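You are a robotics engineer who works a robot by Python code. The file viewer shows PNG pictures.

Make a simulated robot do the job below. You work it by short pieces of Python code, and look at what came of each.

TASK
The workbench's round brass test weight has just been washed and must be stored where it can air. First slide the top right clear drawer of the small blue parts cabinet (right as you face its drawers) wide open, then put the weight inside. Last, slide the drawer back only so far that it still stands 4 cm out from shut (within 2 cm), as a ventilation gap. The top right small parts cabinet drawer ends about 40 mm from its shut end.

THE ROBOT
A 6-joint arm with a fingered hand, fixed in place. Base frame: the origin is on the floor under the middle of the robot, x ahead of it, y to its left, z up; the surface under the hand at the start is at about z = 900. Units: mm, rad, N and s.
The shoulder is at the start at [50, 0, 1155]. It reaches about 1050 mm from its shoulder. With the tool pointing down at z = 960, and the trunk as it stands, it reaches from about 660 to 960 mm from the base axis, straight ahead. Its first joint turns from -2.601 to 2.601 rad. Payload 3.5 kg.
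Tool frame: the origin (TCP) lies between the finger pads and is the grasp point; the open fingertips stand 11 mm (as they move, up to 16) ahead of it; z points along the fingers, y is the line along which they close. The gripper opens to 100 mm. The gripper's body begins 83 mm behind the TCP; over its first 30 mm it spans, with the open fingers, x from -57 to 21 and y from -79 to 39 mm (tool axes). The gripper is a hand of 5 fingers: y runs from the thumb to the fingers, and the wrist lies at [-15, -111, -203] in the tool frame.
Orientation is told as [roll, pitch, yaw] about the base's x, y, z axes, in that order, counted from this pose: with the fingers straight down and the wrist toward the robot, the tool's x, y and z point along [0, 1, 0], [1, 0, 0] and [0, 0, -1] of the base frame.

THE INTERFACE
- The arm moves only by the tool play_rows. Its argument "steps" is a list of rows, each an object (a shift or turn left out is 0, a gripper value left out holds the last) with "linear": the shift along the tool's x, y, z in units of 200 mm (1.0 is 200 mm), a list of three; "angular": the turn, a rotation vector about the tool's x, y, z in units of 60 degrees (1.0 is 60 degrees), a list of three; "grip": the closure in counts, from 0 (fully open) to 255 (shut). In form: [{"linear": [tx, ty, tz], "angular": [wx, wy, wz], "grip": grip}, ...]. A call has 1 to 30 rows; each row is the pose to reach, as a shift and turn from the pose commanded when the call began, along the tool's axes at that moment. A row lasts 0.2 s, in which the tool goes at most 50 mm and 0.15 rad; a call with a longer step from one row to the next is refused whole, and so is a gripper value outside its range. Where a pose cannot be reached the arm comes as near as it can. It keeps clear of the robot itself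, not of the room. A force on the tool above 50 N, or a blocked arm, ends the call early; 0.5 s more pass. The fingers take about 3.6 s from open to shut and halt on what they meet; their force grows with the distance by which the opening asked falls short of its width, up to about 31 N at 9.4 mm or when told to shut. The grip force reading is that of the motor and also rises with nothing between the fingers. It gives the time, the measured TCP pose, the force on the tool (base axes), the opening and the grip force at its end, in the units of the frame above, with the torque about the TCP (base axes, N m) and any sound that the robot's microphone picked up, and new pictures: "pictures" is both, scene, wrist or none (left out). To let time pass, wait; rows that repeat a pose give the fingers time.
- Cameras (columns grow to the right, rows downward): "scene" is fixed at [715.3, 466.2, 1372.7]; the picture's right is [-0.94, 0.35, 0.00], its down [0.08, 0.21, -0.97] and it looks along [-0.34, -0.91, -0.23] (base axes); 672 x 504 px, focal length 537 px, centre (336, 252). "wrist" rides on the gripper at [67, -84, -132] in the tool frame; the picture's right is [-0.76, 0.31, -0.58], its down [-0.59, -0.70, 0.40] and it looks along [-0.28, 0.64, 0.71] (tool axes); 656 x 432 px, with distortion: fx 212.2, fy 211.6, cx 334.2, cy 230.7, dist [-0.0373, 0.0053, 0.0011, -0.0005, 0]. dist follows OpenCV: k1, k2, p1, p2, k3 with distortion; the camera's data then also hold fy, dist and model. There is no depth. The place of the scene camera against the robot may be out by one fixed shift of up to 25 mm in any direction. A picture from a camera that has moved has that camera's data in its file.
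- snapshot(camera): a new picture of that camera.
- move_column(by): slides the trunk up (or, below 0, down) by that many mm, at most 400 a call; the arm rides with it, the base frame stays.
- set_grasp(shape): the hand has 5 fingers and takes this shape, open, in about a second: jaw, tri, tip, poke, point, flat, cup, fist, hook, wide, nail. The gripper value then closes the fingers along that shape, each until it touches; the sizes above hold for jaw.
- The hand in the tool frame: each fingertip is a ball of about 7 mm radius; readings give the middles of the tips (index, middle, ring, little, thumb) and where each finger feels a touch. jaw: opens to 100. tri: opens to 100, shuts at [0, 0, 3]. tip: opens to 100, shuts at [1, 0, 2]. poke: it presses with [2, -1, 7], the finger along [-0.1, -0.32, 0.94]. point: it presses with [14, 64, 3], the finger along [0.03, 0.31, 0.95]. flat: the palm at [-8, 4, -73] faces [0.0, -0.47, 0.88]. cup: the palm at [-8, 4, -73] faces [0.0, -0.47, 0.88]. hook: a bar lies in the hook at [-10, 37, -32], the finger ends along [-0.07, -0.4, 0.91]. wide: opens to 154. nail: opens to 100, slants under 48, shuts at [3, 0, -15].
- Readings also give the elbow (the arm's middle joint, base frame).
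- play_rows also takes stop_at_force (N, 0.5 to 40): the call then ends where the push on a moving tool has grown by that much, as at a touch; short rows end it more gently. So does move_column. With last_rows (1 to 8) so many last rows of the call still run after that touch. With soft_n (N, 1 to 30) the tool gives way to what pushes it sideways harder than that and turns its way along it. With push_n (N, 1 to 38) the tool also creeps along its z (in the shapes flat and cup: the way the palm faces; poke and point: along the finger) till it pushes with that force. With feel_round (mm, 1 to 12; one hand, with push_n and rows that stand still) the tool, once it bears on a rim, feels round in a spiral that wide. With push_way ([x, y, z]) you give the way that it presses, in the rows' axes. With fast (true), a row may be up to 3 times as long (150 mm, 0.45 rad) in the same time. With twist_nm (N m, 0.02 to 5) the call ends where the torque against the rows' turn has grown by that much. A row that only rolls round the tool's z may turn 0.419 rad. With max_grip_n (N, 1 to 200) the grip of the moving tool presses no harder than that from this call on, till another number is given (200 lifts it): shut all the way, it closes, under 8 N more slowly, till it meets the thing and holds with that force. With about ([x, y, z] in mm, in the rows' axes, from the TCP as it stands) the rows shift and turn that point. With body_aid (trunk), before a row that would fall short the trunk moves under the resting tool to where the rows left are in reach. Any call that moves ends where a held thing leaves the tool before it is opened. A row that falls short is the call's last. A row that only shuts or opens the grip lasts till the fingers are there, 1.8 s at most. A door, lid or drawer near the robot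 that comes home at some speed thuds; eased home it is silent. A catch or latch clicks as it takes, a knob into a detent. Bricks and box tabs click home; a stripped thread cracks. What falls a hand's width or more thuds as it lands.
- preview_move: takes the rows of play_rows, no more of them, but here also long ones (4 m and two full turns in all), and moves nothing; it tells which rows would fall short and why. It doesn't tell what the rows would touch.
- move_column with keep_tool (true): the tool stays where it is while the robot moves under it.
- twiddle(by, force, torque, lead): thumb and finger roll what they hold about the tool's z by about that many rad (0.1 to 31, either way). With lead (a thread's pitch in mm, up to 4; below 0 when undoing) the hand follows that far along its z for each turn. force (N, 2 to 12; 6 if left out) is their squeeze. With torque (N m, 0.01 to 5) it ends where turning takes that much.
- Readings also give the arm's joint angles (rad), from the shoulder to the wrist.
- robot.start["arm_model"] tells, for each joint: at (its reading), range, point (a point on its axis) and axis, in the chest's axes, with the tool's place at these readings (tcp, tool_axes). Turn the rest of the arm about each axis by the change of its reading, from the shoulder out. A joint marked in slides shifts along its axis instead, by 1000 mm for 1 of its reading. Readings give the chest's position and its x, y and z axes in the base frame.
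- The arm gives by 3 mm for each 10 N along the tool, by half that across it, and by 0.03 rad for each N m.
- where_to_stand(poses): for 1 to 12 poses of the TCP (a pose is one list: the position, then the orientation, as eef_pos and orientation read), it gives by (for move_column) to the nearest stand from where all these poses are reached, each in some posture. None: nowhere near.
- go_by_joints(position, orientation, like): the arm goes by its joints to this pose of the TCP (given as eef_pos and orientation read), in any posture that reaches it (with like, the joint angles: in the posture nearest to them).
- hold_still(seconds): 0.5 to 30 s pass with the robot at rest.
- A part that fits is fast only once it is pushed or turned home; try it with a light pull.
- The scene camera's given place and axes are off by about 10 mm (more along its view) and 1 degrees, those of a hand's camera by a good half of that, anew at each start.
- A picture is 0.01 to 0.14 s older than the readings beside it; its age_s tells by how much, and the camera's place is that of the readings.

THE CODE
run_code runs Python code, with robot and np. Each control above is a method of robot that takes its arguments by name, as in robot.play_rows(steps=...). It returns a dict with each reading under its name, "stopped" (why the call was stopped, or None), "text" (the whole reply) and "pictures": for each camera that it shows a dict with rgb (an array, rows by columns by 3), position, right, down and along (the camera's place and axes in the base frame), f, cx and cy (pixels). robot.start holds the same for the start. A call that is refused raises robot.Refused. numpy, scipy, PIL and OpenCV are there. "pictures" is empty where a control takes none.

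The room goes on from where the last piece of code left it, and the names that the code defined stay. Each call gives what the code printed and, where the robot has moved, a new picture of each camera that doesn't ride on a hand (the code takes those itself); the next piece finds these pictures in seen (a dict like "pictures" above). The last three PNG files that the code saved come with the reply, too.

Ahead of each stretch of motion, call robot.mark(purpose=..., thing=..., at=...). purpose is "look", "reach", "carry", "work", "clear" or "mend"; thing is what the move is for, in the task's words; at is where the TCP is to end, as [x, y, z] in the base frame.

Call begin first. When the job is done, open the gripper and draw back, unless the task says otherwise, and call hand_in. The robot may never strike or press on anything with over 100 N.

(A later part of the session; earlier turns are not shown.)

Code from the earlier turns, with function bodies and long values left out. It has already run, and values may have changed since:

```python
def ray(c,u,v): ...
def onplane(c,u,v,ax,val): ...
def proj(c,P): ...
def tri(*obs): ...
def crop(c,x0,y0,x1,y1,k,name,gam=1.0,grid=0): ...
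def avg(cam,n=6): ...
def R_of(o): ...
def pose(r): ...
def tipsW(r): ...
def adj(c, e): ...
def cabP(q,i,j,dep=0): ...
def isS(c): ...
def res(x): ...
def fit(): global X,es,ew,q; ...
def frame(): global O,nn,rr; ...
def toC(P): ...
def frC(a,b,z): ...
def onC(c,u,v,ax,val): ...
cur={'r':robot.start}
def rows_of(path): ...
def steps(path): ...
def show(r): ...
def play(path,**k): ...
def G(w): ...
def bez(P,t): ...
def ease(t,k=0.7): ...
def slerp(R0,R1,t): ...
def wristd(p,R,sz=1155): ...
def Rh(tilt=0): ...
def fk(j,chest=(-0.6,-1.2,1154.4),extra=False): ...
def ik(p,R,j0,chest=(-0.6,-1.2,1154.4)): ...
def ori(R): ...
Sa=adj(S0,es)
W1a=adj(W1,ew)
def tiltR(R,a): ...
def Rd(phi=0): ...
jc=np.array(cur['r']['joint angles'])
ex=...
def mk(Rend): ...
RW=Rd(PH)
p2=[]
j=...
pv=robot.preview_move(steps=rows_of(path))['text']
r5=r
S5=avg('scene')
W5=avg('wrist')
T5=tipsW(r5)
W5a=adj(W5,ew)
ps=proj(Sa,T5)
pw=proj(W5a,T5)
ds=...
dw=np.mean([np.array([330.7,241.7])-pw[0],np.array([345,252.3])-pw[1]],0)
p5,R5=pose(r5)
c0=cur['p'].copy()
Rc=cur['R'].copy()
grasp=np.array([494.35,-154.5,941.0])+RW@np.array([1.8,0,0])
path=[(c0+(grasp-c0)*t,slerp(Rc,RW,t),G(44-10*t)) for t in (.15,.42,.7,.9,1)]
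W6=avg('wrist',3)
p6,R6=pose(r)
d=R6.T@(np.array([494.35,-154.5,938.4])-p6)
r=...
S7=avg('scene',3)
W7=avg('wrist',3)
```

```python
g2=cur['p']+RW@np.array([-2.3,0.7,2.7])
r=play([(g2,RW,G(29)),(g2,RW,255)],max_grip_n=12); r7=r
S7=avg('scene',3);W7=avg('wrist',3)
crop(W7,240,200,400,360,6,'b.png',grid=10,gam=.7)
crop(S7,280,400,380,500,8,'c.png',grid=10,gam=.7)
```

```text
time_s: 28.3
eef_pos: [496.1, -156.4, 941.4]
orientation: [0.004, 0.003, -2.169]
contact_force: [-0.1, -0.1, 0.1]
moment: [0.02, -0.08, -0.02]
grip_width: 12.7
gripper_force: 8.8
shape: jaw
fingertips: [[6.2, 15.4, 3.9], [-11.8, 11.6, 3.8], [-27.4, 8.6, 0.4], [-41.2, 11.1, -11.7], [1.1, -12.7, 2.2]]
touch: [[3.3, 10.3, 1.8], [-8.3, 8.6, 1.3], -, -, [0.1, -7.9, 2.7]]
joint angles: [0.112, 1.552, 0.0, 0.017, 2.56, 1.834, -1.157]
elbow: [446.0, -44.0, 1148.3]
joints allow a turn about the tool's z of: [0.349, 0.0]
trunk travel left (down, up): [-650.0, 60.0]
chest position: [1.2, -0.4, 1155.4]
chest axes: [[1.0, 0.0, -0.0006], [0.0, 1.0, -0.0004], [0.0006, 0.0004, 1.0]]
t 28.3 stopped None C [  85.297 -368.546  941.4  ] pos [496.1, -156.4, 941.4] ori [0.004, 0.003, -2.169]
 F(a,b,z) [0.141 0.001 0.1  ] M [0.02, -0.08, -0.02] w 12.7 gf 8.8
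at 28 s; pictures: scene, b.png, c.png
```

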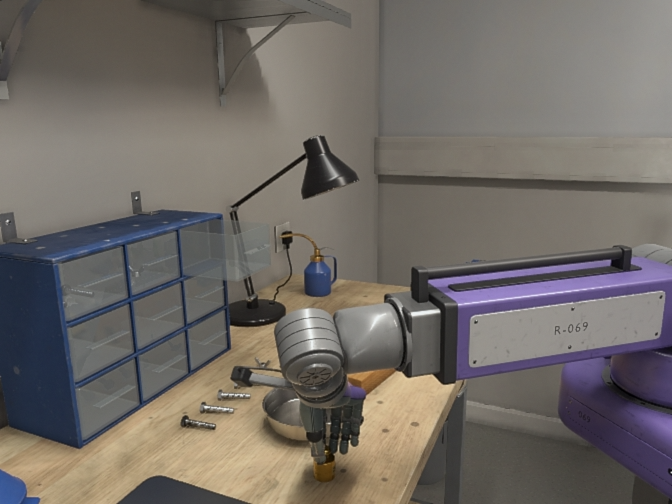

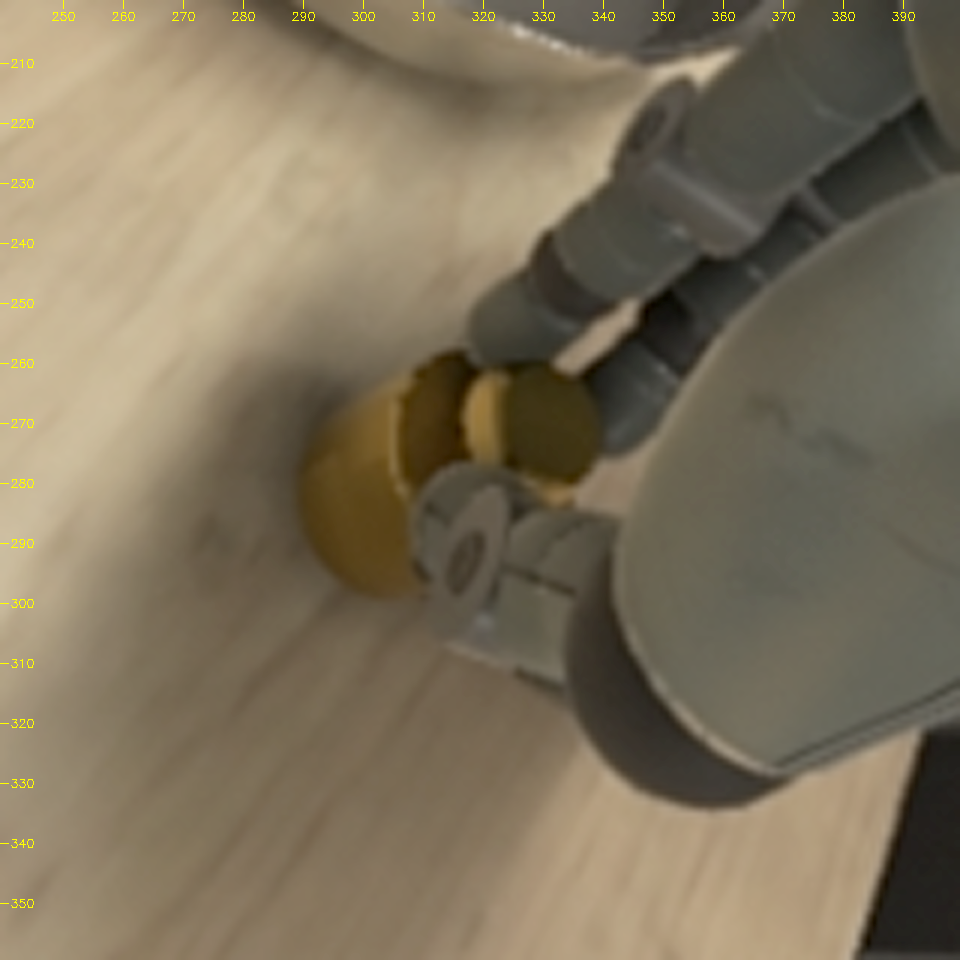

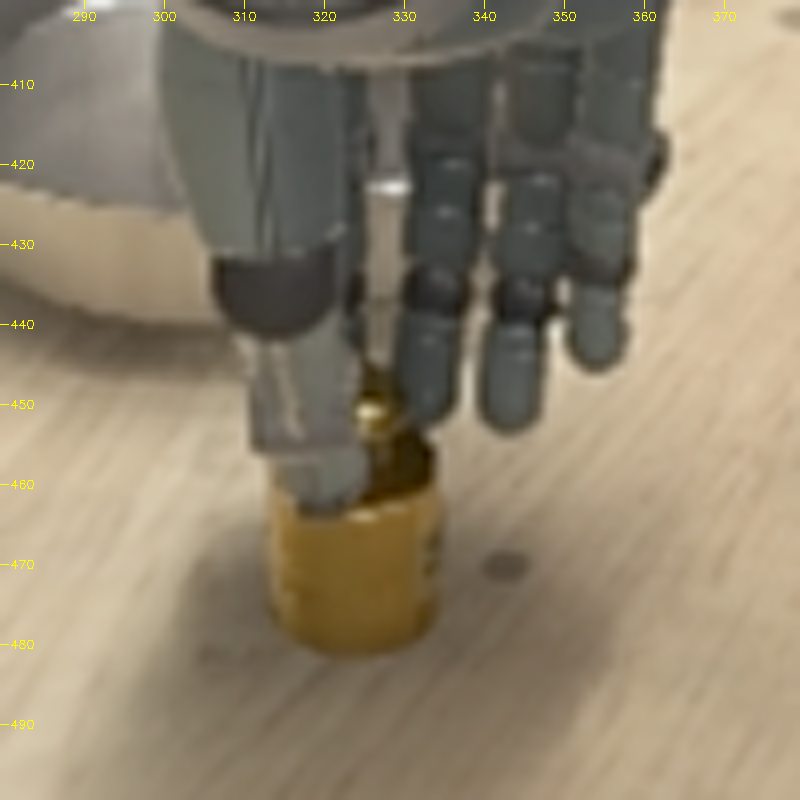

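```python
jc=np.array(r7['joint angles']); c0=cur['p'].copy()
PD=np.radians(3); RP=Rd(PD)
above=frC(325.5,-44,1250)
ctrl=[c0,c0+[0,0,85],frC(215,-265,1040),frC(285,-185,1285),above]
N=24
path=[(bez(ctrl,ease(i/N,.8)),slerp(RW,RP,max(0,(i/N-.6)/.4)),None) for i in range(1,N+1)]
print(steps(path)); j=jc
for p,R,g in path:
    j=ik(p,R,j); print(j,toC(p).round(),toC(p+R@np.array([-15,-111,-203.])).round())
print(robot.preview_move(steps=rows_of(path+[(above-[0,0,105],RP,None)]))['text'])
```

```text
(np.float64(37.52658316664787), 0.014544410433286196)
[ 0.107  1.551  0.     0.018  2.558  1.843 -1.157] [  86. -371.  942.] [ -20. -407. 1145.]
[ 0.109  1.564  0.     0.018  2.555  1.852 -1.166] [  87. -371.  949.] [ -19. -407. 1152.]
[ 0.113  1.581  0.     0.018  2.551  1.864 -1.179] [  89. -369.  957.] [ -18. -405. 1160.]
[ 0.122  1.601  0.     0.018  2.546  1.875 -1.199] [  92. -366.  967.] [ -14. -402. 1170.]
[ 0.137  1.623  0.     0.019  2.539  1.885 -1.225] [  98. -362.  978.] [  -8. -398. 1181.]
[ 0.159  1.648  0.     0.021  2.529  1.893 -1.259] [ 106. -355.  991.] [  -0. -390. 1194.]
[ 0.187  1.675  0.     0.024  2.519  1.899 -1.3  ] [ 117. -345. 1005.] [  11. -381. 1208.]
[ 0.222  1.706  0.     0.028  2.507  1.903 -1.348] [ 130. -333. 1021.] [  24. -369. 1224.]
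[ 0.263  1.739  0.     0.035  2.495  1.906 -1.403] [ 145. -319. 1038.] [  39. -355. 1241.]
[ 0.308  1.774  0.     0.045  2.484  1.907 -1.463] [ 162. -303. 1058.] [  56. -338. 1261.]
[ 0.355  1.811  0.     0.058  2.474  1.908 -1.526] [ 181. -284. 1080.] [  74. -320. 1283.]
[ 0.402  1.848  0.     0.074  2.465  1.909 -1.588] [ 199. -264. 1104.] [  93. -300. 1307.]
[ 0.448  1.883  0.     0.094  2.459  1.908 -1.647] [ 217. -244. 1129.] [ 111. -279. 1332.]
[ 0.491  1.915  0.     0.116  2.454  1.908 -1.702] [ 235. -222. 1154.] [ 129. -258. 1357.]
[ 0.529  1.942  0.     0.141  2.451  1.911 -1.743] [ 252. -199. 1178.] [ 145. -234. 1381.]
[ 0.563  1.962  0.     0.168  2.449  1.915 -1.771] [ 267. -177. 1199.] [ 160. -210. 1402.]
[ 0.591  1.977  0.     0.194  2.448  1.918 -1.791] [ 280. -155. 1218.] [ 172. -187. 1421.]
[ 0.615  1.984  0.     0.219  2.447  1.918 -1.804] [ 291. -133. 1233.] [ 183. -163. 1436.]
[ 0.635  1.986  0.     0.242  2.447  1.917 -1.809] [ 301. -113. 1244.] [ 193. -141. 1447.]
[ 0.651  1.984  0.     0.262  2.448  1.914 -1.808] [ 309.  -93. 1250.] [ 200. -120. 1453.]
[ 0.663  1.977  0.     0.28   2.449  1.911 -1.802] [ 315.  -76. 1253.] [ 206. -102. 1456.]
[ 0.672  1.97   0.     0.294  2.45   1.908 -1.792] [ 320.  -62. 1253.] [ 211.  -86. 1456.]
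[ 0.678  1.962  0.     0.304  2.451  1.907 -1.781] [ 323.  -51. 1251.] [ 214.  -73. 1454.]
[ 0.682  1.956  0.     0.312  2.451  1.909 -1.769] [ 326.  -44. 1250.] [ 215.  -65. 1453.]
every row is in reach
fingertips at the last pose, as now bent (base frame): [[550.0, -572.0, 1141.0], [539.0, -558.0, 1141.0], [530.0, -545.0, 1144.0], [517.0, -537.0, 1156.0], [565.0, -548.0, 1143.0]]
at 28 s; pictures: scene
```

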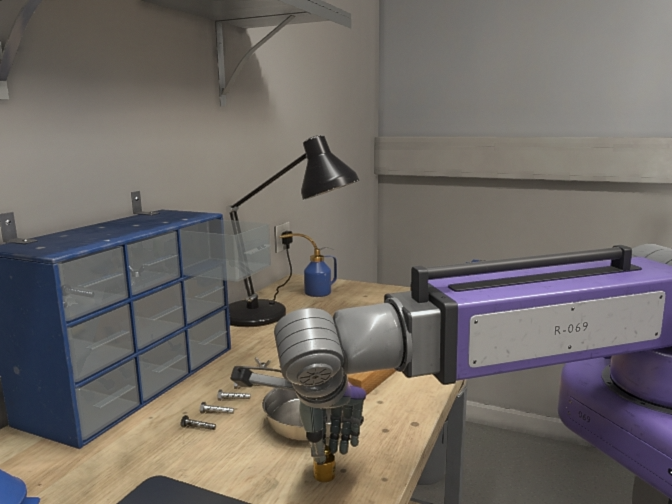

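```python
print('shelf at wall',onC(Sa,217,21,1,160),'bracket bottom',onC(Sa,221,105,1,160)); zs=onC(Sa,217,21,1,160)[2]; print('shelf front',onC(Sa,350,27,2,zs))
print('lamp elbow',toC(tri((Sa,232,208),(W1a,392,366))[0]), 'head if a=570',onC(Sa,328,185,0,570))
ctrl=[c0,c0+[0,0,95],frC(195,-265,1075),frC(275,-175,1340),above]
N=24
path=[(bez(ctrl,ease(i/N,.8)),slerp(RW,RP,max(0,(i/N-.6)/.4)),None) for i in range(1,N+1)]
print(steps(path)); j=jc
for p,R,g in path:
    j=ik(p,R,j); print(j,toC(p).round())
print(robot.preview_move(steps=rows_of(path+[(above-[0,0,105],RP,None)]))['text'])
```

```text
shelf at wall [ 640.111  160.    1614.1  ] bracket bottom [ 635.641  160.    1420.653]
shelf front [ 870.591  -87.613 1614.1  ]
lamp elbow [ 591.083  114.493 1173.488] head if a=570 [ 570.    -158.067 1242.759]
(np.float64(38.953761014687075), 0.014544410433286196)
[ 0.107  1.552  0.     0.018  2.558  1.843 -1.157] [  86. -371.  943.]
[ 0.108  1.567  0.     0.018  2.555  1.855 -1.167] [  87. -371.  950.]
[ 0.113  1.586  0.     0.018  2.551  1.869 -1.182] [  88. -369.  960.]
[ 0.121  1.609  0.     0.019  2.545  1.883 -1.203] [  91. -366.  972.]
[ 0.135  1.636  0.     0.021  2.537  1.897 -1.231] [  96. -362.  985.]
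[ 0.155  1.666  0.     0.023  2.527  1.911 -1.266] [ 103. -354. 1000.]
[ 0.181  1.699  0.     0.028  2.515  1.922 -1.309] [ 113. -345. 1017.]
[ 0.214  1.735  0.     0.034  2.502  1.932 -1.36 ] [ 125. -333. 1036.]
[ 0.253  1.774  0.     0.043  2.489  1.94  -1.417] [ 138. -318. 1058.]
[ 0.295  1.814  0.     0.055  2.476  1.947 -1.479] [ 154. -301. 1081.]
[ 0.341  1.855  0.     0.07   2.464  1.951 -1.543] [ 171. -282. 1107.]
[ 0.387  1.895  0.     0.089  2.454  1.954 -1.607] [ 189. -262. 1133.]
[ 0.432  1.931  0.     0.11   2.446  1.955 -1.667] [ 207. -240. 1160.]
[ 0.475  1.962  0.     0.134  2.442  1.953 -1.722] [ 225. -218. 1186.]
[ 0.515  1.986  0.     0.16   2.439  1.953 -1.762] [ 242. -195. 1211.]
[ 0.55   2.003  0.     0.186  2.437  1.954 -1.789] [ 258. -173. 1231.]
[ 0.58   2.013  0.     0.211  2.437  1.952 -1.808] [ 272. -151. 1248.]
[ 0.607  2.015  0.     0.235  2.438  1.947 -1.818] [ 285. -129. 1259.]
[ 0.628  2.011  0.     0.255  2.44   1.94  -1.821] [ 296. -109. 1266.]
[ 0.646  2.002  0.     0.272  2.443  1.931 -1.817] [ 305.  -91. 1267.]
[ 0.66   1.99   0.     0.286  2.446  1.922 -1.808] [ 313.  -74. 1264.]
[ 0.67   1.977  0.     0.298  2.448  1.914 -1.796] [ 319.  -61. 1260.]
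[ 0.677  1.965  0.     0.306  2.45   1.909 -1.783] [ 323.  -50. 1254.]
[ 0.682  1.956  0.     0.312  2.451  1.909 -1.769] [ 326.  -44. 1250.]
every row is in reach
fingertips at the last pose, as now bent (base frame): [[550.0, -572.0, 1141.0], [539.0, -558.0, 1141.0], [530.0, -545.0, 1144.0], [517.0, -537.0, 1156.0], [565.0, -548.0, 1143.0]]
at 28 s; pictures: scene
```

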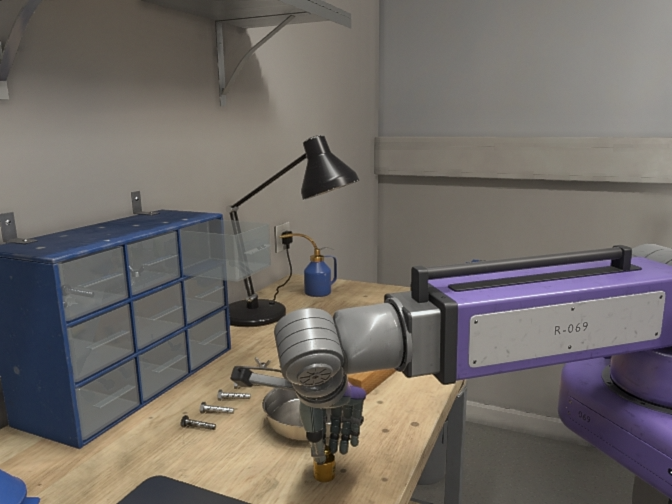

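```python
robot.mark(purpose='carry',thing='round brass test weight, into the top right drawer',at=list(map(float,above-[0,0,104])))
r=play(path); r8=r
S8=avg('scene');W8=avg('wrist')
crop(W8,160,150,460,432,4,'a.png',grid=10,gam=.8)
crop(S8,160,130,310,295,7,'b.png',grid=10)
```

```text
time_s: 34.3
eef_pos: [555.5, -557.0, 1248.3]
orientation: [-0.004, 0.003, -2.31]
contact_force: [-0.5, 0.4, -2.2]
moment: [0.01, 0.0, 0.04]
grip_width: 8.9
gripper_force: 12.1
shape: jaw
fingertips: [[6.4, 13.4, 3.0], [-11.8, 11.6, 3.8], [-27.4, 7.6, 1.0], [-42.3, 9.1, -12.6], [0.0, -13.7, 2.9]]
touch: [[3.8, 8.9, 2.5], [-7.9, 9.4, 4.8], -, -, [-0.1, -8.2, 2.9]]
joint angles: [0.684, 1.958, 0.0, 0.314, 2.454, 1.913, -1.772]
elbow: [544.7, -406.8, 1419.1]
joints allow a turn about the tool's z of: [0.175, -1.047]
trunk travel left (down, up): [-650.0, 60.0]
chest position: [1.6, -1.6, 1154.0]
chest axes: [[1.0, 0.0, -0.0008], [0.0, 1.0, 0.0006], [0.0008, -0.0006, 1.0]]
t 34.3 stopped None C [ 325.204  -42.274 1248.3  ] pos [555.5, -557.0, 1248.3] ori [-0.004, 0.003, -2.31]
 F(a,b,z) [ 0.073 -0.636 -2.2  ] M [0.01, 0.0, 0.04] w 8.9 gf 12.1
at 34 s; pictures: scene, a.png, b.png
```

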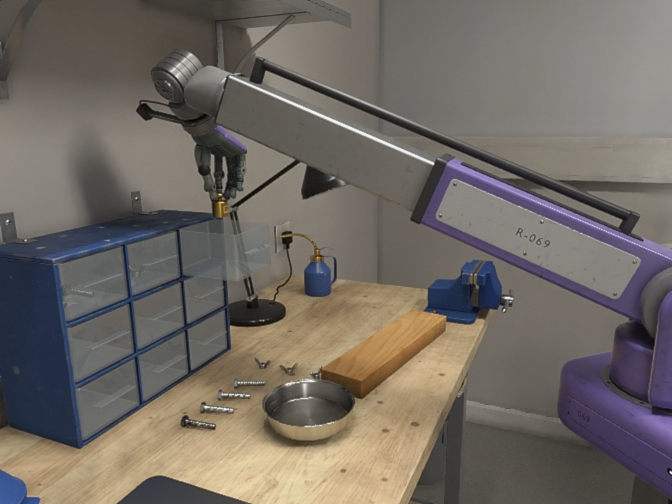

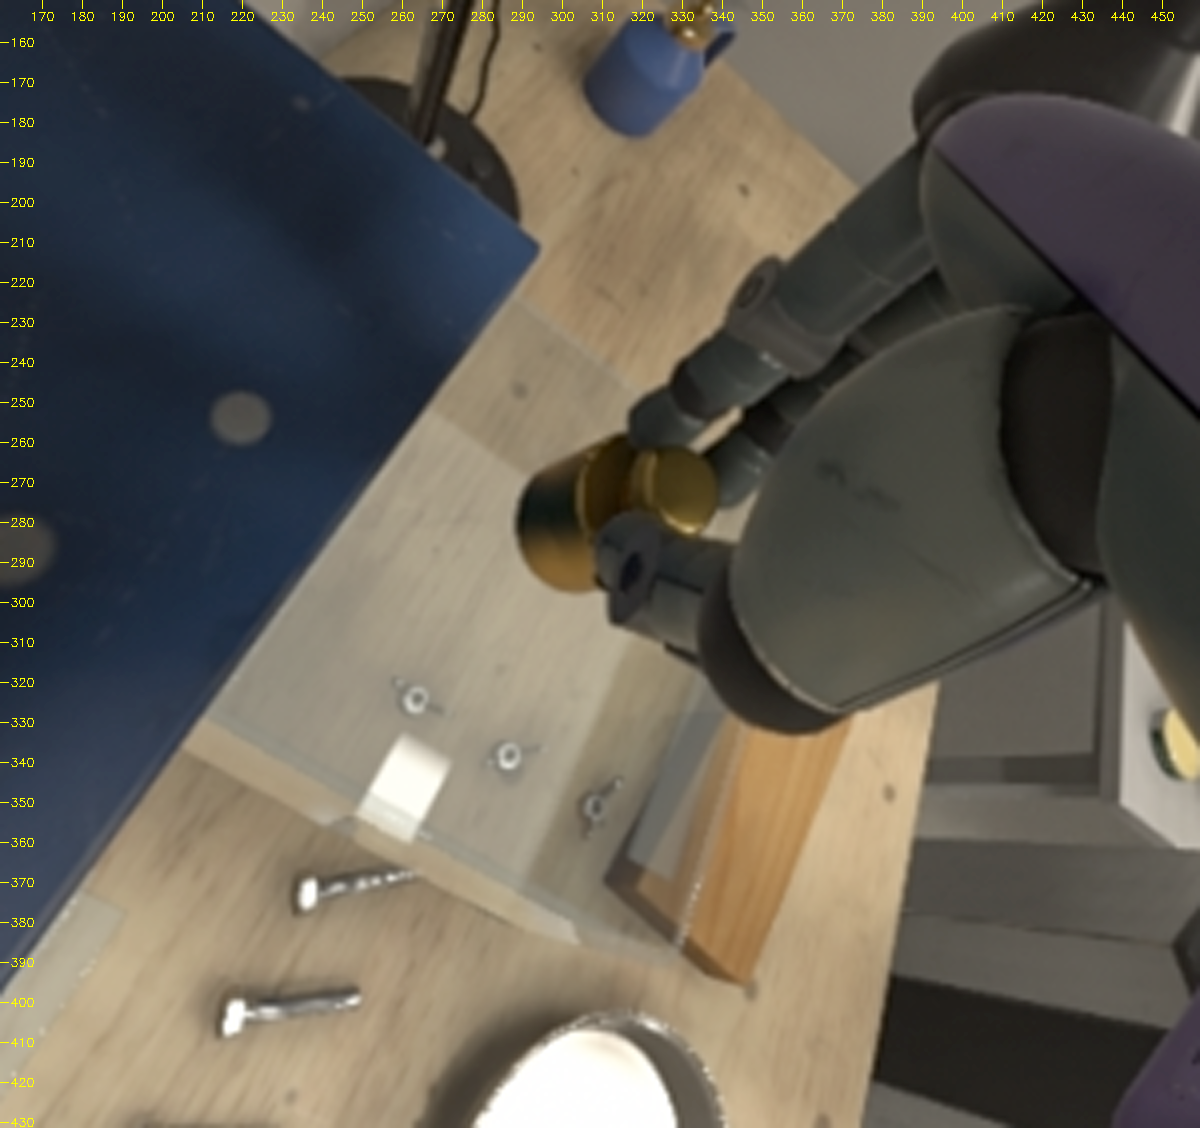

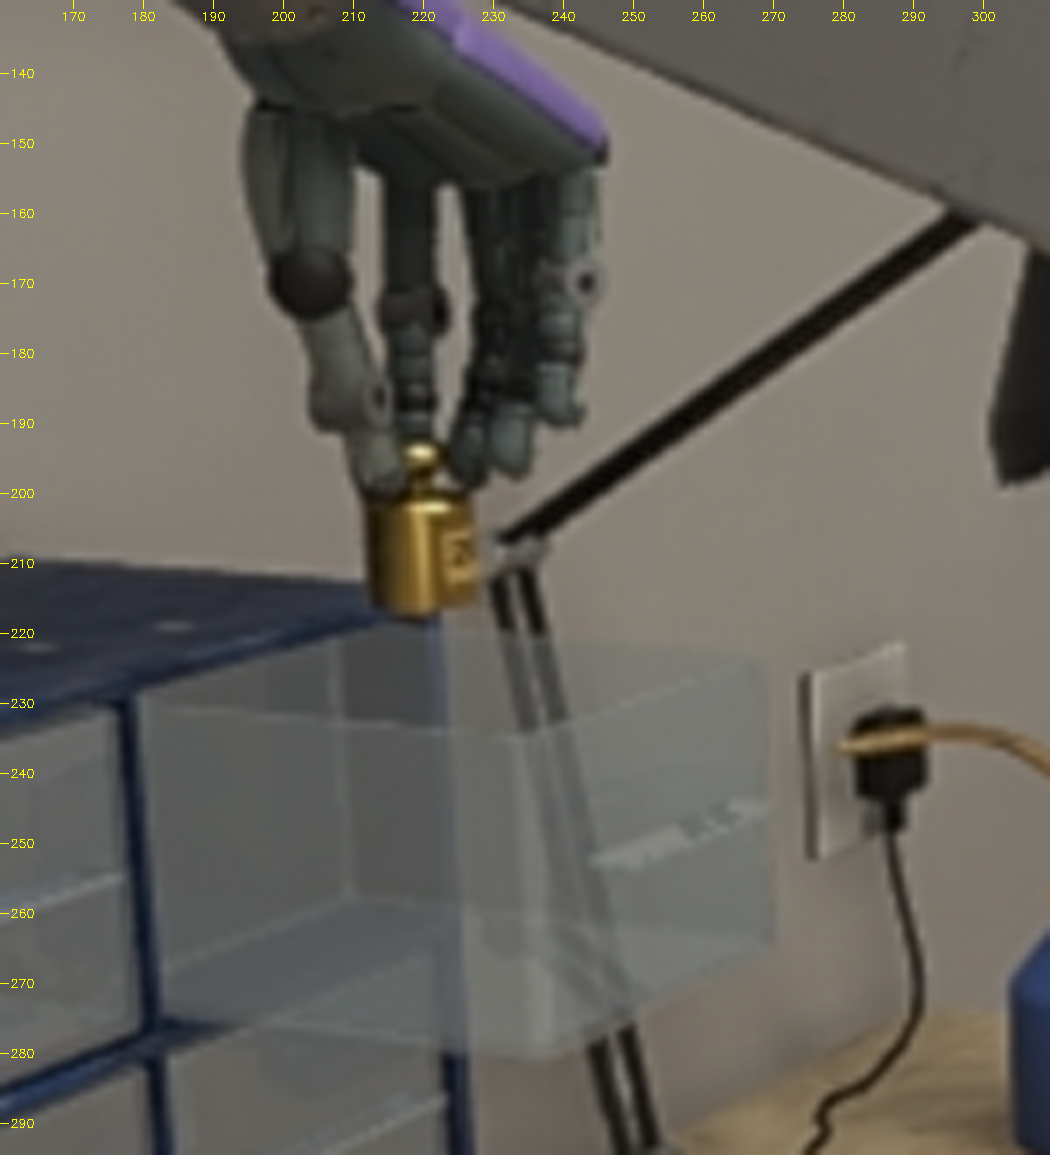

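```python
W8a=adj(W8,ew)
print('right rim',onC(W8a,289,224,2,1189),onC(W8a,318,246,2,1189))
print('left rim',onC(W8a,211,328,2,1189),onC(W8a,329,390,2,1189),'front rim',onC(W8a,343,333,2,1189))
print('cab front',onC(W8a,294.5,211,2,1196),onC(W8a,205,336,2,1194))
print('floor right',onC(W8a,267,252,2,1104),'floor front',onC(W8a,290,371,2,1104),'floor left',onC(W8a,205,336.5,2,1102))
p8,R8=pose(r8)
for n_,o,rad in [('thumb MCP',[(Sa,204,170),(W8a,355,312)],12),('thumb IP',[(Sa,209.5,186.5),(W8a,325,295)],9),('index PIP',[(Sa,218.5,173.5),(W8a,356,229)],9)]:
    P,e=tri(*o); print(n_,R8.T@(P-p8),e)
```

```text
right rim [ 381.173   -4.056 1189.   ] [ 382.187  -45.186 1189.   ]
left rim [ 262.955   -2.423 1189.   ] [ 265.367 -117.609 1189.   ] front rim [ 315.063 -113.22  1189.   ]
cab front [ 394.575    0.167 1196.   ] [ 256.497   -1.861 1194.   ]
floor right [ 382.27   -10.696 1104.   ] floor front [ 273.56  -115.361 1104.   ] floor left [ 263.299  -10.453 1102.   ]
thumb MCP [ -0.746 -38.945 -48.053] [1.0, 1.0]
thumb IP [  1.143 -24.029 -16.395] [1.8, 1.8]
index PIP [  7.302  18.922 -36.538] [0.8, 0.8]
at 34 s; pictures: none, as the robot has not moved
```

```python
c0=cur['p'].copy(); zc=r8['eef_pos'][2]
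zs_=[1243,1233,1220,1207,1194,1181,1169,1160,1155,1152,1150,1148.5,1147,1145.8,1144.6,1143.4,1142.2,1141]
off=rr*1.3-nn*1.0
path=[(c0+off*min(1,(i+1)/4)+[0,0,z-zc],RP,None) for i,z in enumerate(zs_)]
robot.mark(purpose='carry',thing='round brass test weight, onto the drawer floor',at=list(map(float,frC(326.5,-43.3,1146))))
r=play(path,stop_at_force=3); r9=r
S9=avg('scene');W9=avg('wrist')
crop(W9,160,150,460,432,4,'a.png',grid=10,gam=.8)
crop(S9,160,170,310,300,8,'b.png',grid=10)
```

```text
time_s: 40.1
eef_pos: [552.6, -557.1, 1147.4]
orientation: [-0.004, 0.003, -2.31]
contact_force: [1.8, -0.6, -1.2]
moment: [0.0, 0.03, -0.01]
grip_width: 8.9
gripper_force: 11.4
shape: jaw
fingertips: [[6.4, 13.4, 3.0], [-9.4, 10.5, 3.6], [-27.4, 7.6, 1.0], [-42.3, 9.1, -12.6], [0.0, -13.7, 2.9]]
touch: [[2.8, 9.2, 2.5], [-7.0, 8.6, 5.4], -, -, [-0.6, -8.7, 3.1]]
joint angles: [0.688, 1.834, 0.0, 0.279, 2.478, 1.815, -1.695]
elbow: [540.6, -399.6, 1326.6]
joints allow a turn about the tool's z of: [0.349, -1.047]
trunk travel left (down, up): [-650.0, 60.0]
chest position: [1.5, -1.6, 1154.0]
chest axes: [[1.0, 0.0, -0.0007], [0.0, 1.0, 0.0006], [0.0007, -0.0006, 1.0]]
stopped in row 17: the force on the tool changed by as much as was asked; the commanded pose now lies on the row's line, as far along as the tool got
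t 40.1 stopped stopped in row 17: the force on the tool changed by as much as was asked; the commanded pose now lies on the row's line, as far along as the tool got C [ 327.333  -44.245 1147.4  ] pos [552.6, -557.1, 1147.4] ori [-0.004, 0.003, -2.31]
 F(a,b,z) [-0.856  1.694 -1.2  ] M [0.0, 0.03, -0.01] w 8.9 gf 11.4
at 40 s; pictures: scene, a.png, b.png
```

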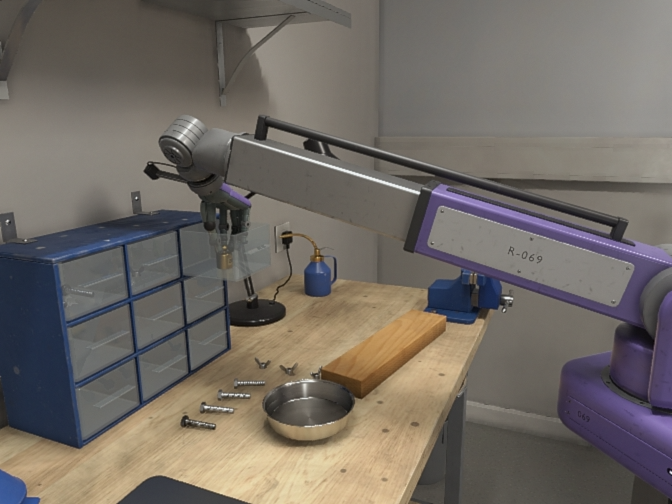

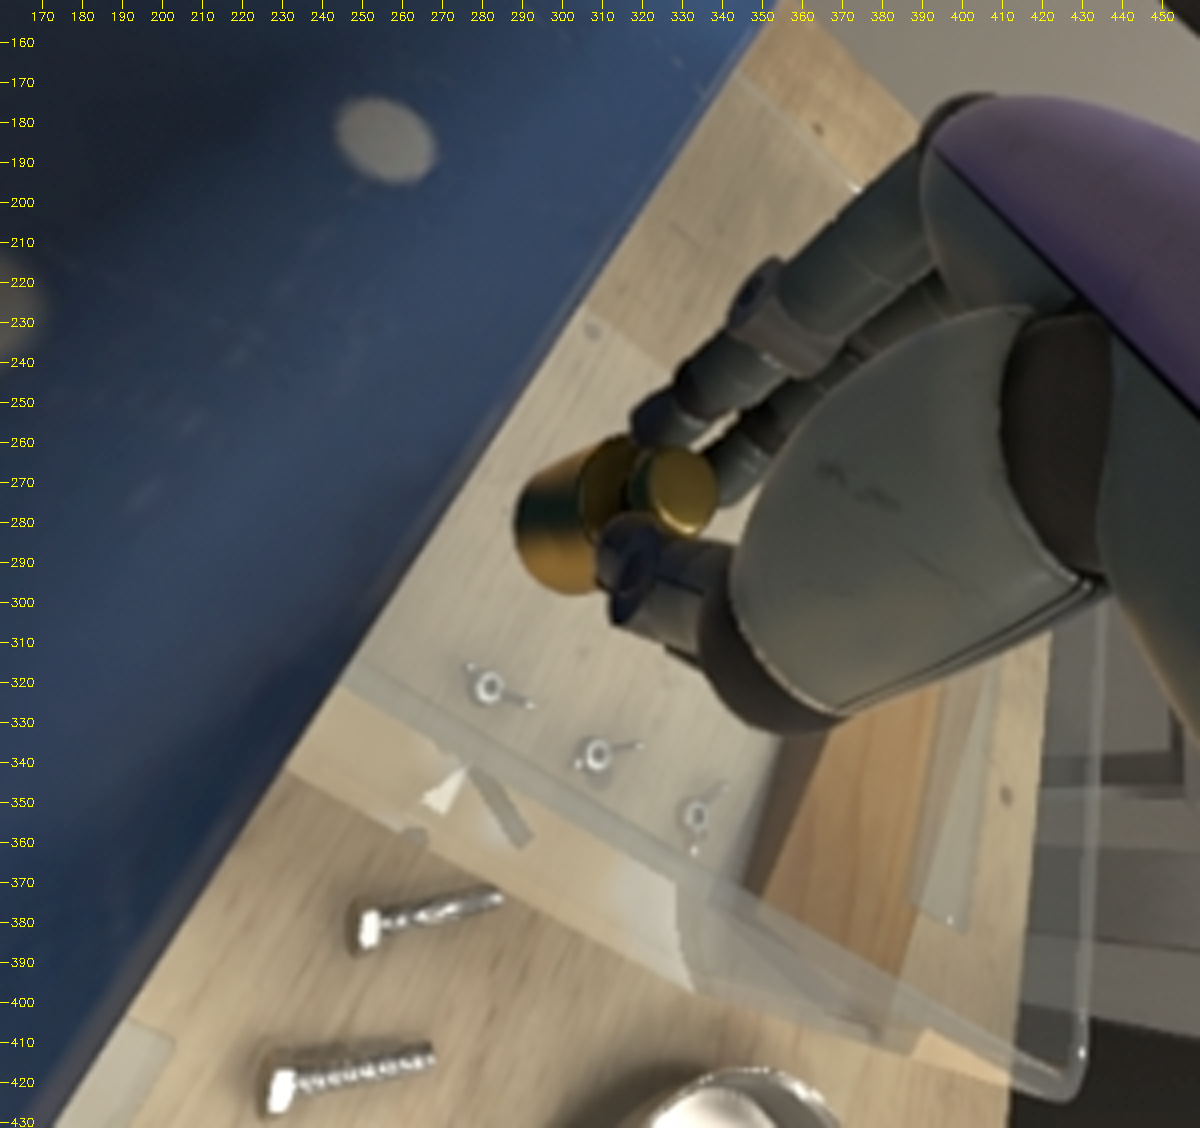

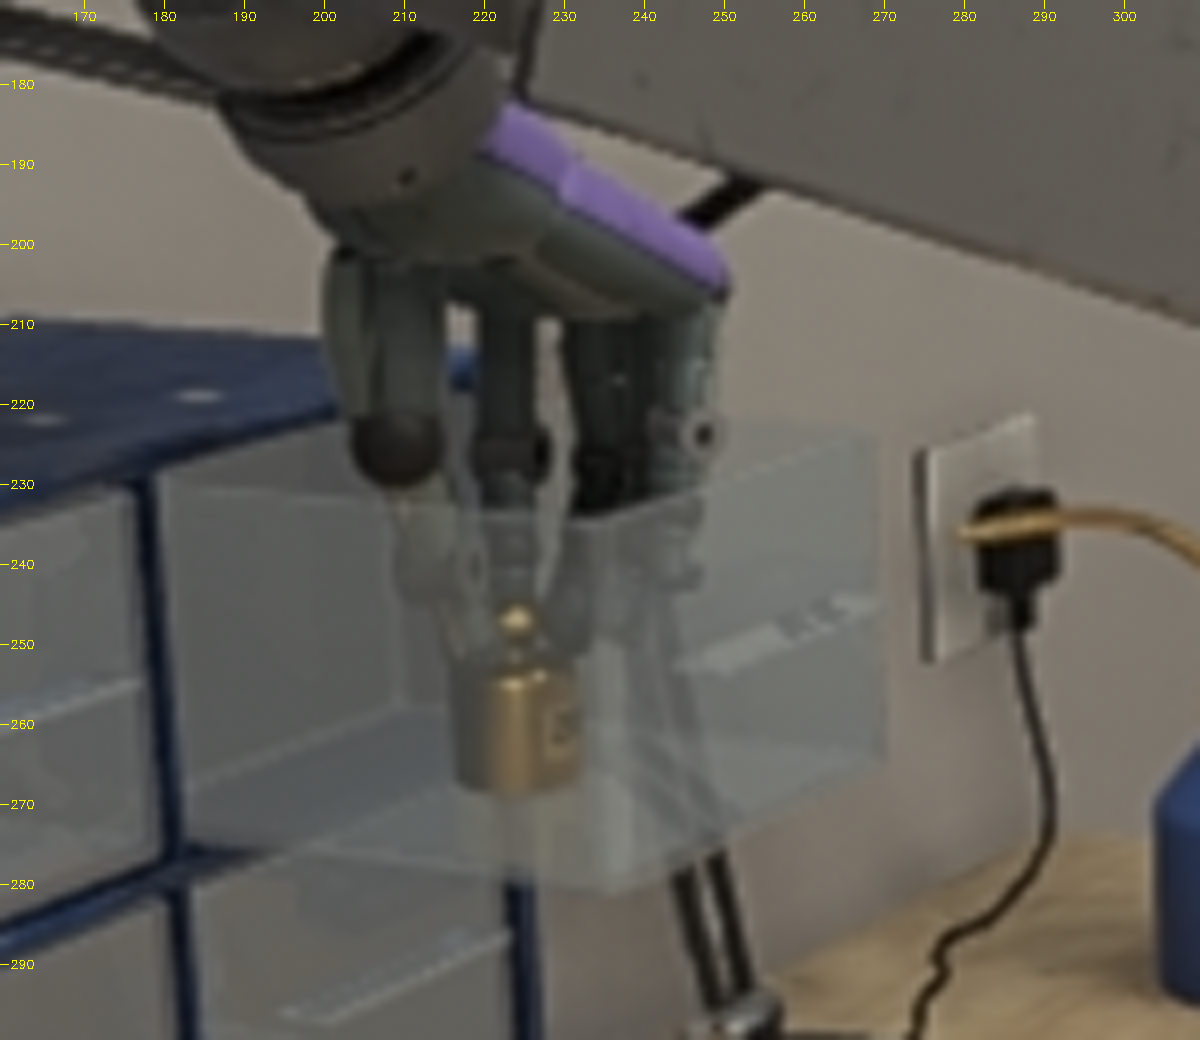

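```python
c0=cur['p'].copy(); Rc=cur['R'].copy(); a0,b0,z0=toC(c0)
robot.mark(purpose='clear',thing='round brass test weight',at=list(map(float,frC(a0,b0,1195))))
r=play([(c0,Rc,G(26))]+[(c0+[0,0,d],Rc,G(26)) for d in (3,12,28,46)])
assert not r['stopped'] and r['grip_width']>20
front=frC(314,-146,1177)
robot.mark(purpose='reach',thing='front of the top right clear drawer',at=list(map(float,front)))
ctrl=[cur['p'].copy(),frC(a0,b0-4,1238),frC(318,-150,1240),frC(314,-172,1200),front]
N=11
path=[(bez(ctrl,ease(i/N,.3)),Rc,None) for i in range(1,N+1)]
for p,R,g in path: print(toC(p).round())
pv=robot.preview_move(steps=rows_of(path+[(frC(314,-52,1177),Rc,None)]))['text']; print(pv)
S10=avg('scene',3);W10=avg('wrist',3)
crop(W10,160,150,460,432,4,'a.png',grid=10,gam=.8)
crop(S10,160,170,310,300,8,'b.png',grid=10)
```

```text
time_s: 42.5
eef_pos: [554.8, -556.9, 1193.3]
orientation: [-0.004, 0.003, -2.31]
contact_force: [-0.6, 0.7, -0.4]
moment: [0.0, 0.01, 0.0]
grip_width: 26.2
gripper_force: 0.1
shape: jaw
fingertips: [[6.5, 20.3, 3.9], [-10.2, 21.6, 4.6], [-26.9, 19.9, 1.5], [-42.9, 22.2, -11.0], [-0.4, -20.9, 2.8]]
joint angles: [0.688, 1.89, 0.0, 0.293, 2.468, 1.861, -1.728]
elbow: [545.6, -403.5, 1366.5]
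joints allow a turn about the tool's z of: [0.175, -1.047]
trunk travel left (down, up): [-650.0, 60.0]
chest position: [1.5, -1.5, 1154.0]
chest axes: [[1.0, 0.0, -0.0007], [0.0, 1.0, 0.0005], [0.0007, -0.0005, 1.0]]
t 42.5 stopped None C [ 325.63   -42.838 1193.3  ] pos [554.8, -556.9, 1193.3] ori [-0.004, 0.003, -2.31]
 F(a,b,z) [-0.067 -0.92  -0.4  ] M [0.0, 0.01, 0.0] w 26.2 gf 0.1
[ 327.  -48. 1205.]
[ 326.  -58. 1215.]
[ 325.  -74. 1222.]
[ 323.  -93. 1225.]
[ 321. -114. 1225.]
[ 319. -132. 1220.]
[ 317. -145. 1212.]
[ 315. -153. 1202.]
[ 315. -155. 1193.]
[ 314. -152. 1184.]
[ 314. -146. 1177.]
every row is in reach
fingertips at the last pose, as now bent (base frame): [[549.0, -561.0, 1173.0], [536.0, -551.0, 1173.0], [524.0, -539.0, 1176.0], [511.0, -529.0, 1188.0], [572.0, -527.0, 1174.0]]
at 42 s; pictures: scene, a.png, b.png
```

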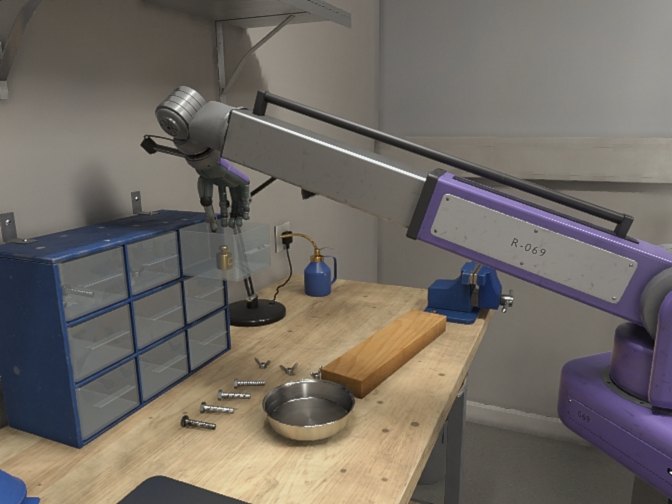

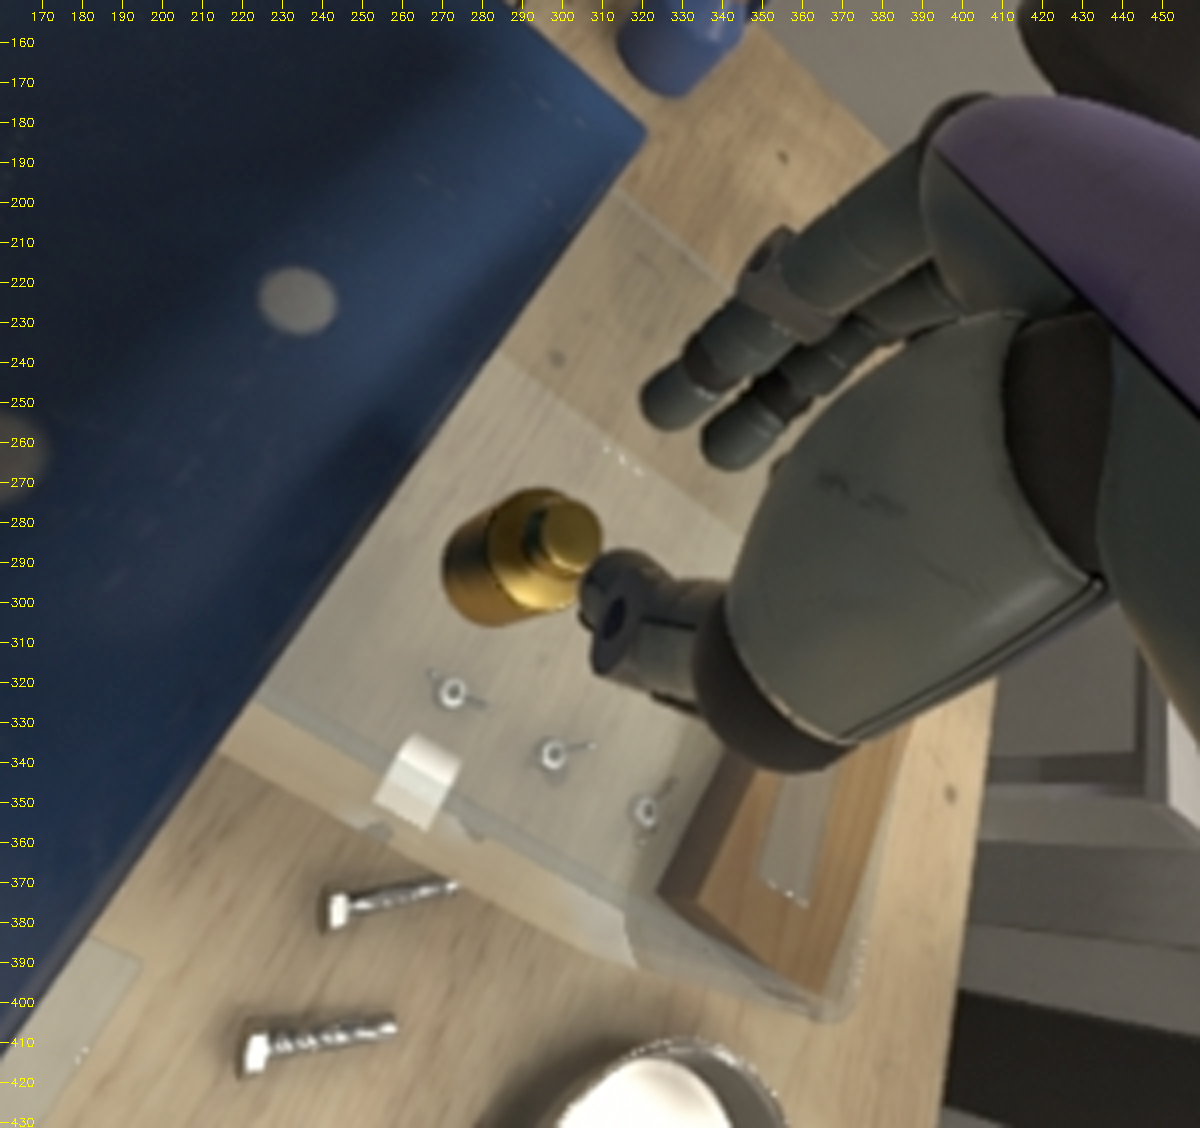

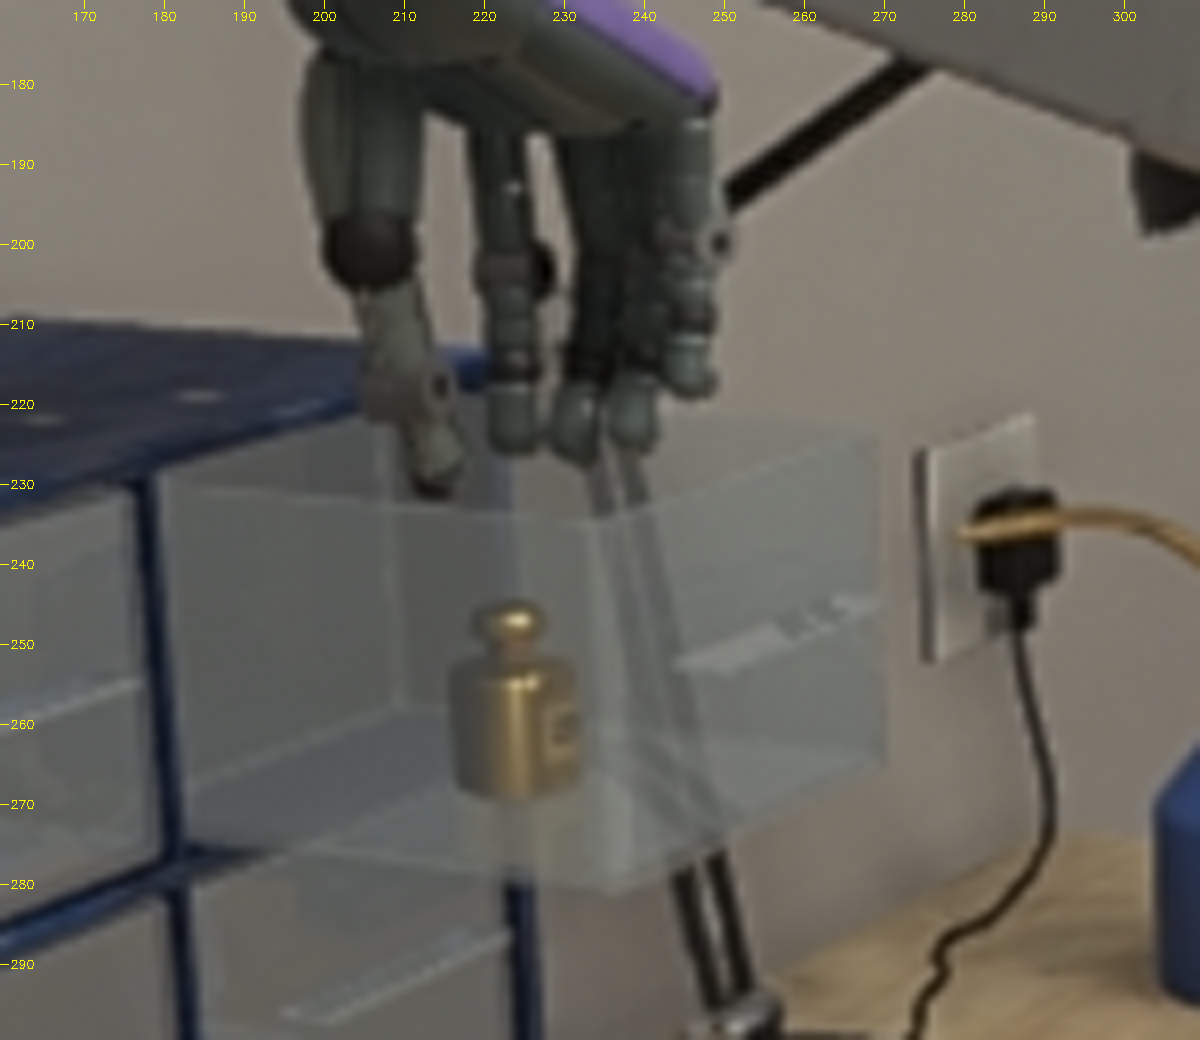

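```python
r=play(path)
assert not r['stopped']
c0=cur['p'].copy(); bm=toC(r['eef_pos'])[1]
D=-55.0-bm
robot.mark(purpose='work',thing='top right clear drawer: slide it back to a 4 cm gap',at=list(map(float,c0+nn*D)))
ds_=[4,7,10,13,17]+list(np.linspace(22,D-5,int(np.ceil((D-27)/5))+1))+[D-2,D]
r=play([(c0+nn*d,Rc,None) for d in ds_],stop_at_force=10); r11=r
S11=avg('scene');W11=avg('wrist')
crop(W11,160,150,460,432,4,'a.png',grid=10,gam=.8)
crop(S11,160,190,270,300,10,'b.png',grid=10)
```

```text
time_s: 45.1
eef_pos: [492.4, -475.6, 1178.0]
orientation: [-0.004, 0.003, -2.31]
contact_force: [-0.1, 0.8, -0.2]
moment: [-0.02, -0.02, -0.01]
grip_width: 26.2
gripper_force: 0.0
shape: jaw
fingertips: [[6.5, 20.3, 3.9], [-10.2, 21.6, 4.6], [-26.9, 19.9, 1.5], [-42.9, 22.2, -11.0], [-0.4, -20.9, 2.8]]
joint angles: [0.649, 1.915, 0.0, 0.195, 2.459, 1.901, -1.716]
elbow: [480.8, -326.8, 1348.9]
joints allow a turn about the tool's z of: [0.175, -1.047]
trunk travel left (down, up): [-650.0, 60.0]
chest position: [1.4, -1.3, 1154.0]
chest axes: [[1.0, 0.0, -0.0006], [0.0, 1.0, 0.0004], [0.0006, -0.0004, 1.0]]
t 45.1 stopped None C [ 312.69  -144.504 1178.   ] pos [492.4, -475.6, 1178.0] ori [-0.004, 0.003, -2.31]
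 F(a,b,z) [-0.492 -0.638 -0.2  ] M [-0.02, -0.02, -0.01] w 26.2 gf 0.0
time_s: 49.6
eef_pos: [557.0, -538.0, 1176.5]
orientation: [-0.004, 0.003, -2.31]
contact_force: [-1.3, 0.0, 0.3]
moment: [0.0, 0.0, -0.01]
grip_width: 27.2
gripper_force: 0.1
shape: jaw
fingertips: [[7.4, 21.1, 4.0], [-10.2, 21.6, 4.6], [-26.9, 19.9, 1.5], [-42.9, 22.2, -11.0], [-0.4, -20.9, 2.8]]
touch: [[15.0, 25.2, -11.4], -, -, -, -]
joint angles: [0.665, 1.874, 0.0, 0.278, 2.47, 1.861, -1.702]
elbow: [546.3, -388.7, 1354.0]
joints allow a turn about the tool's z of: [0.175, -1.047]
trunk travel left (down, up): [-650.0, 60.0]
chest position: [1.4, -1.4, 1154.0]
chest axes: [[1.0, 0.0, -0.0006], [0.0, 1.0, 0.0004], [0.0006, -0.0004, 1.0]]
t 49.6 stopped None C [ 310.76   -54.709 1176.5  ] pos [557.0, -538.0, 1176.5] ori [-0.004, 0.003, -2.31]
 F(a,b,z) [ 0.923 -0.915  0.3  ] M [0.0, 0.0, -0.01] w 27.2 gf 0.1
at 50 s; pictures: scene, a.png, b.png
```

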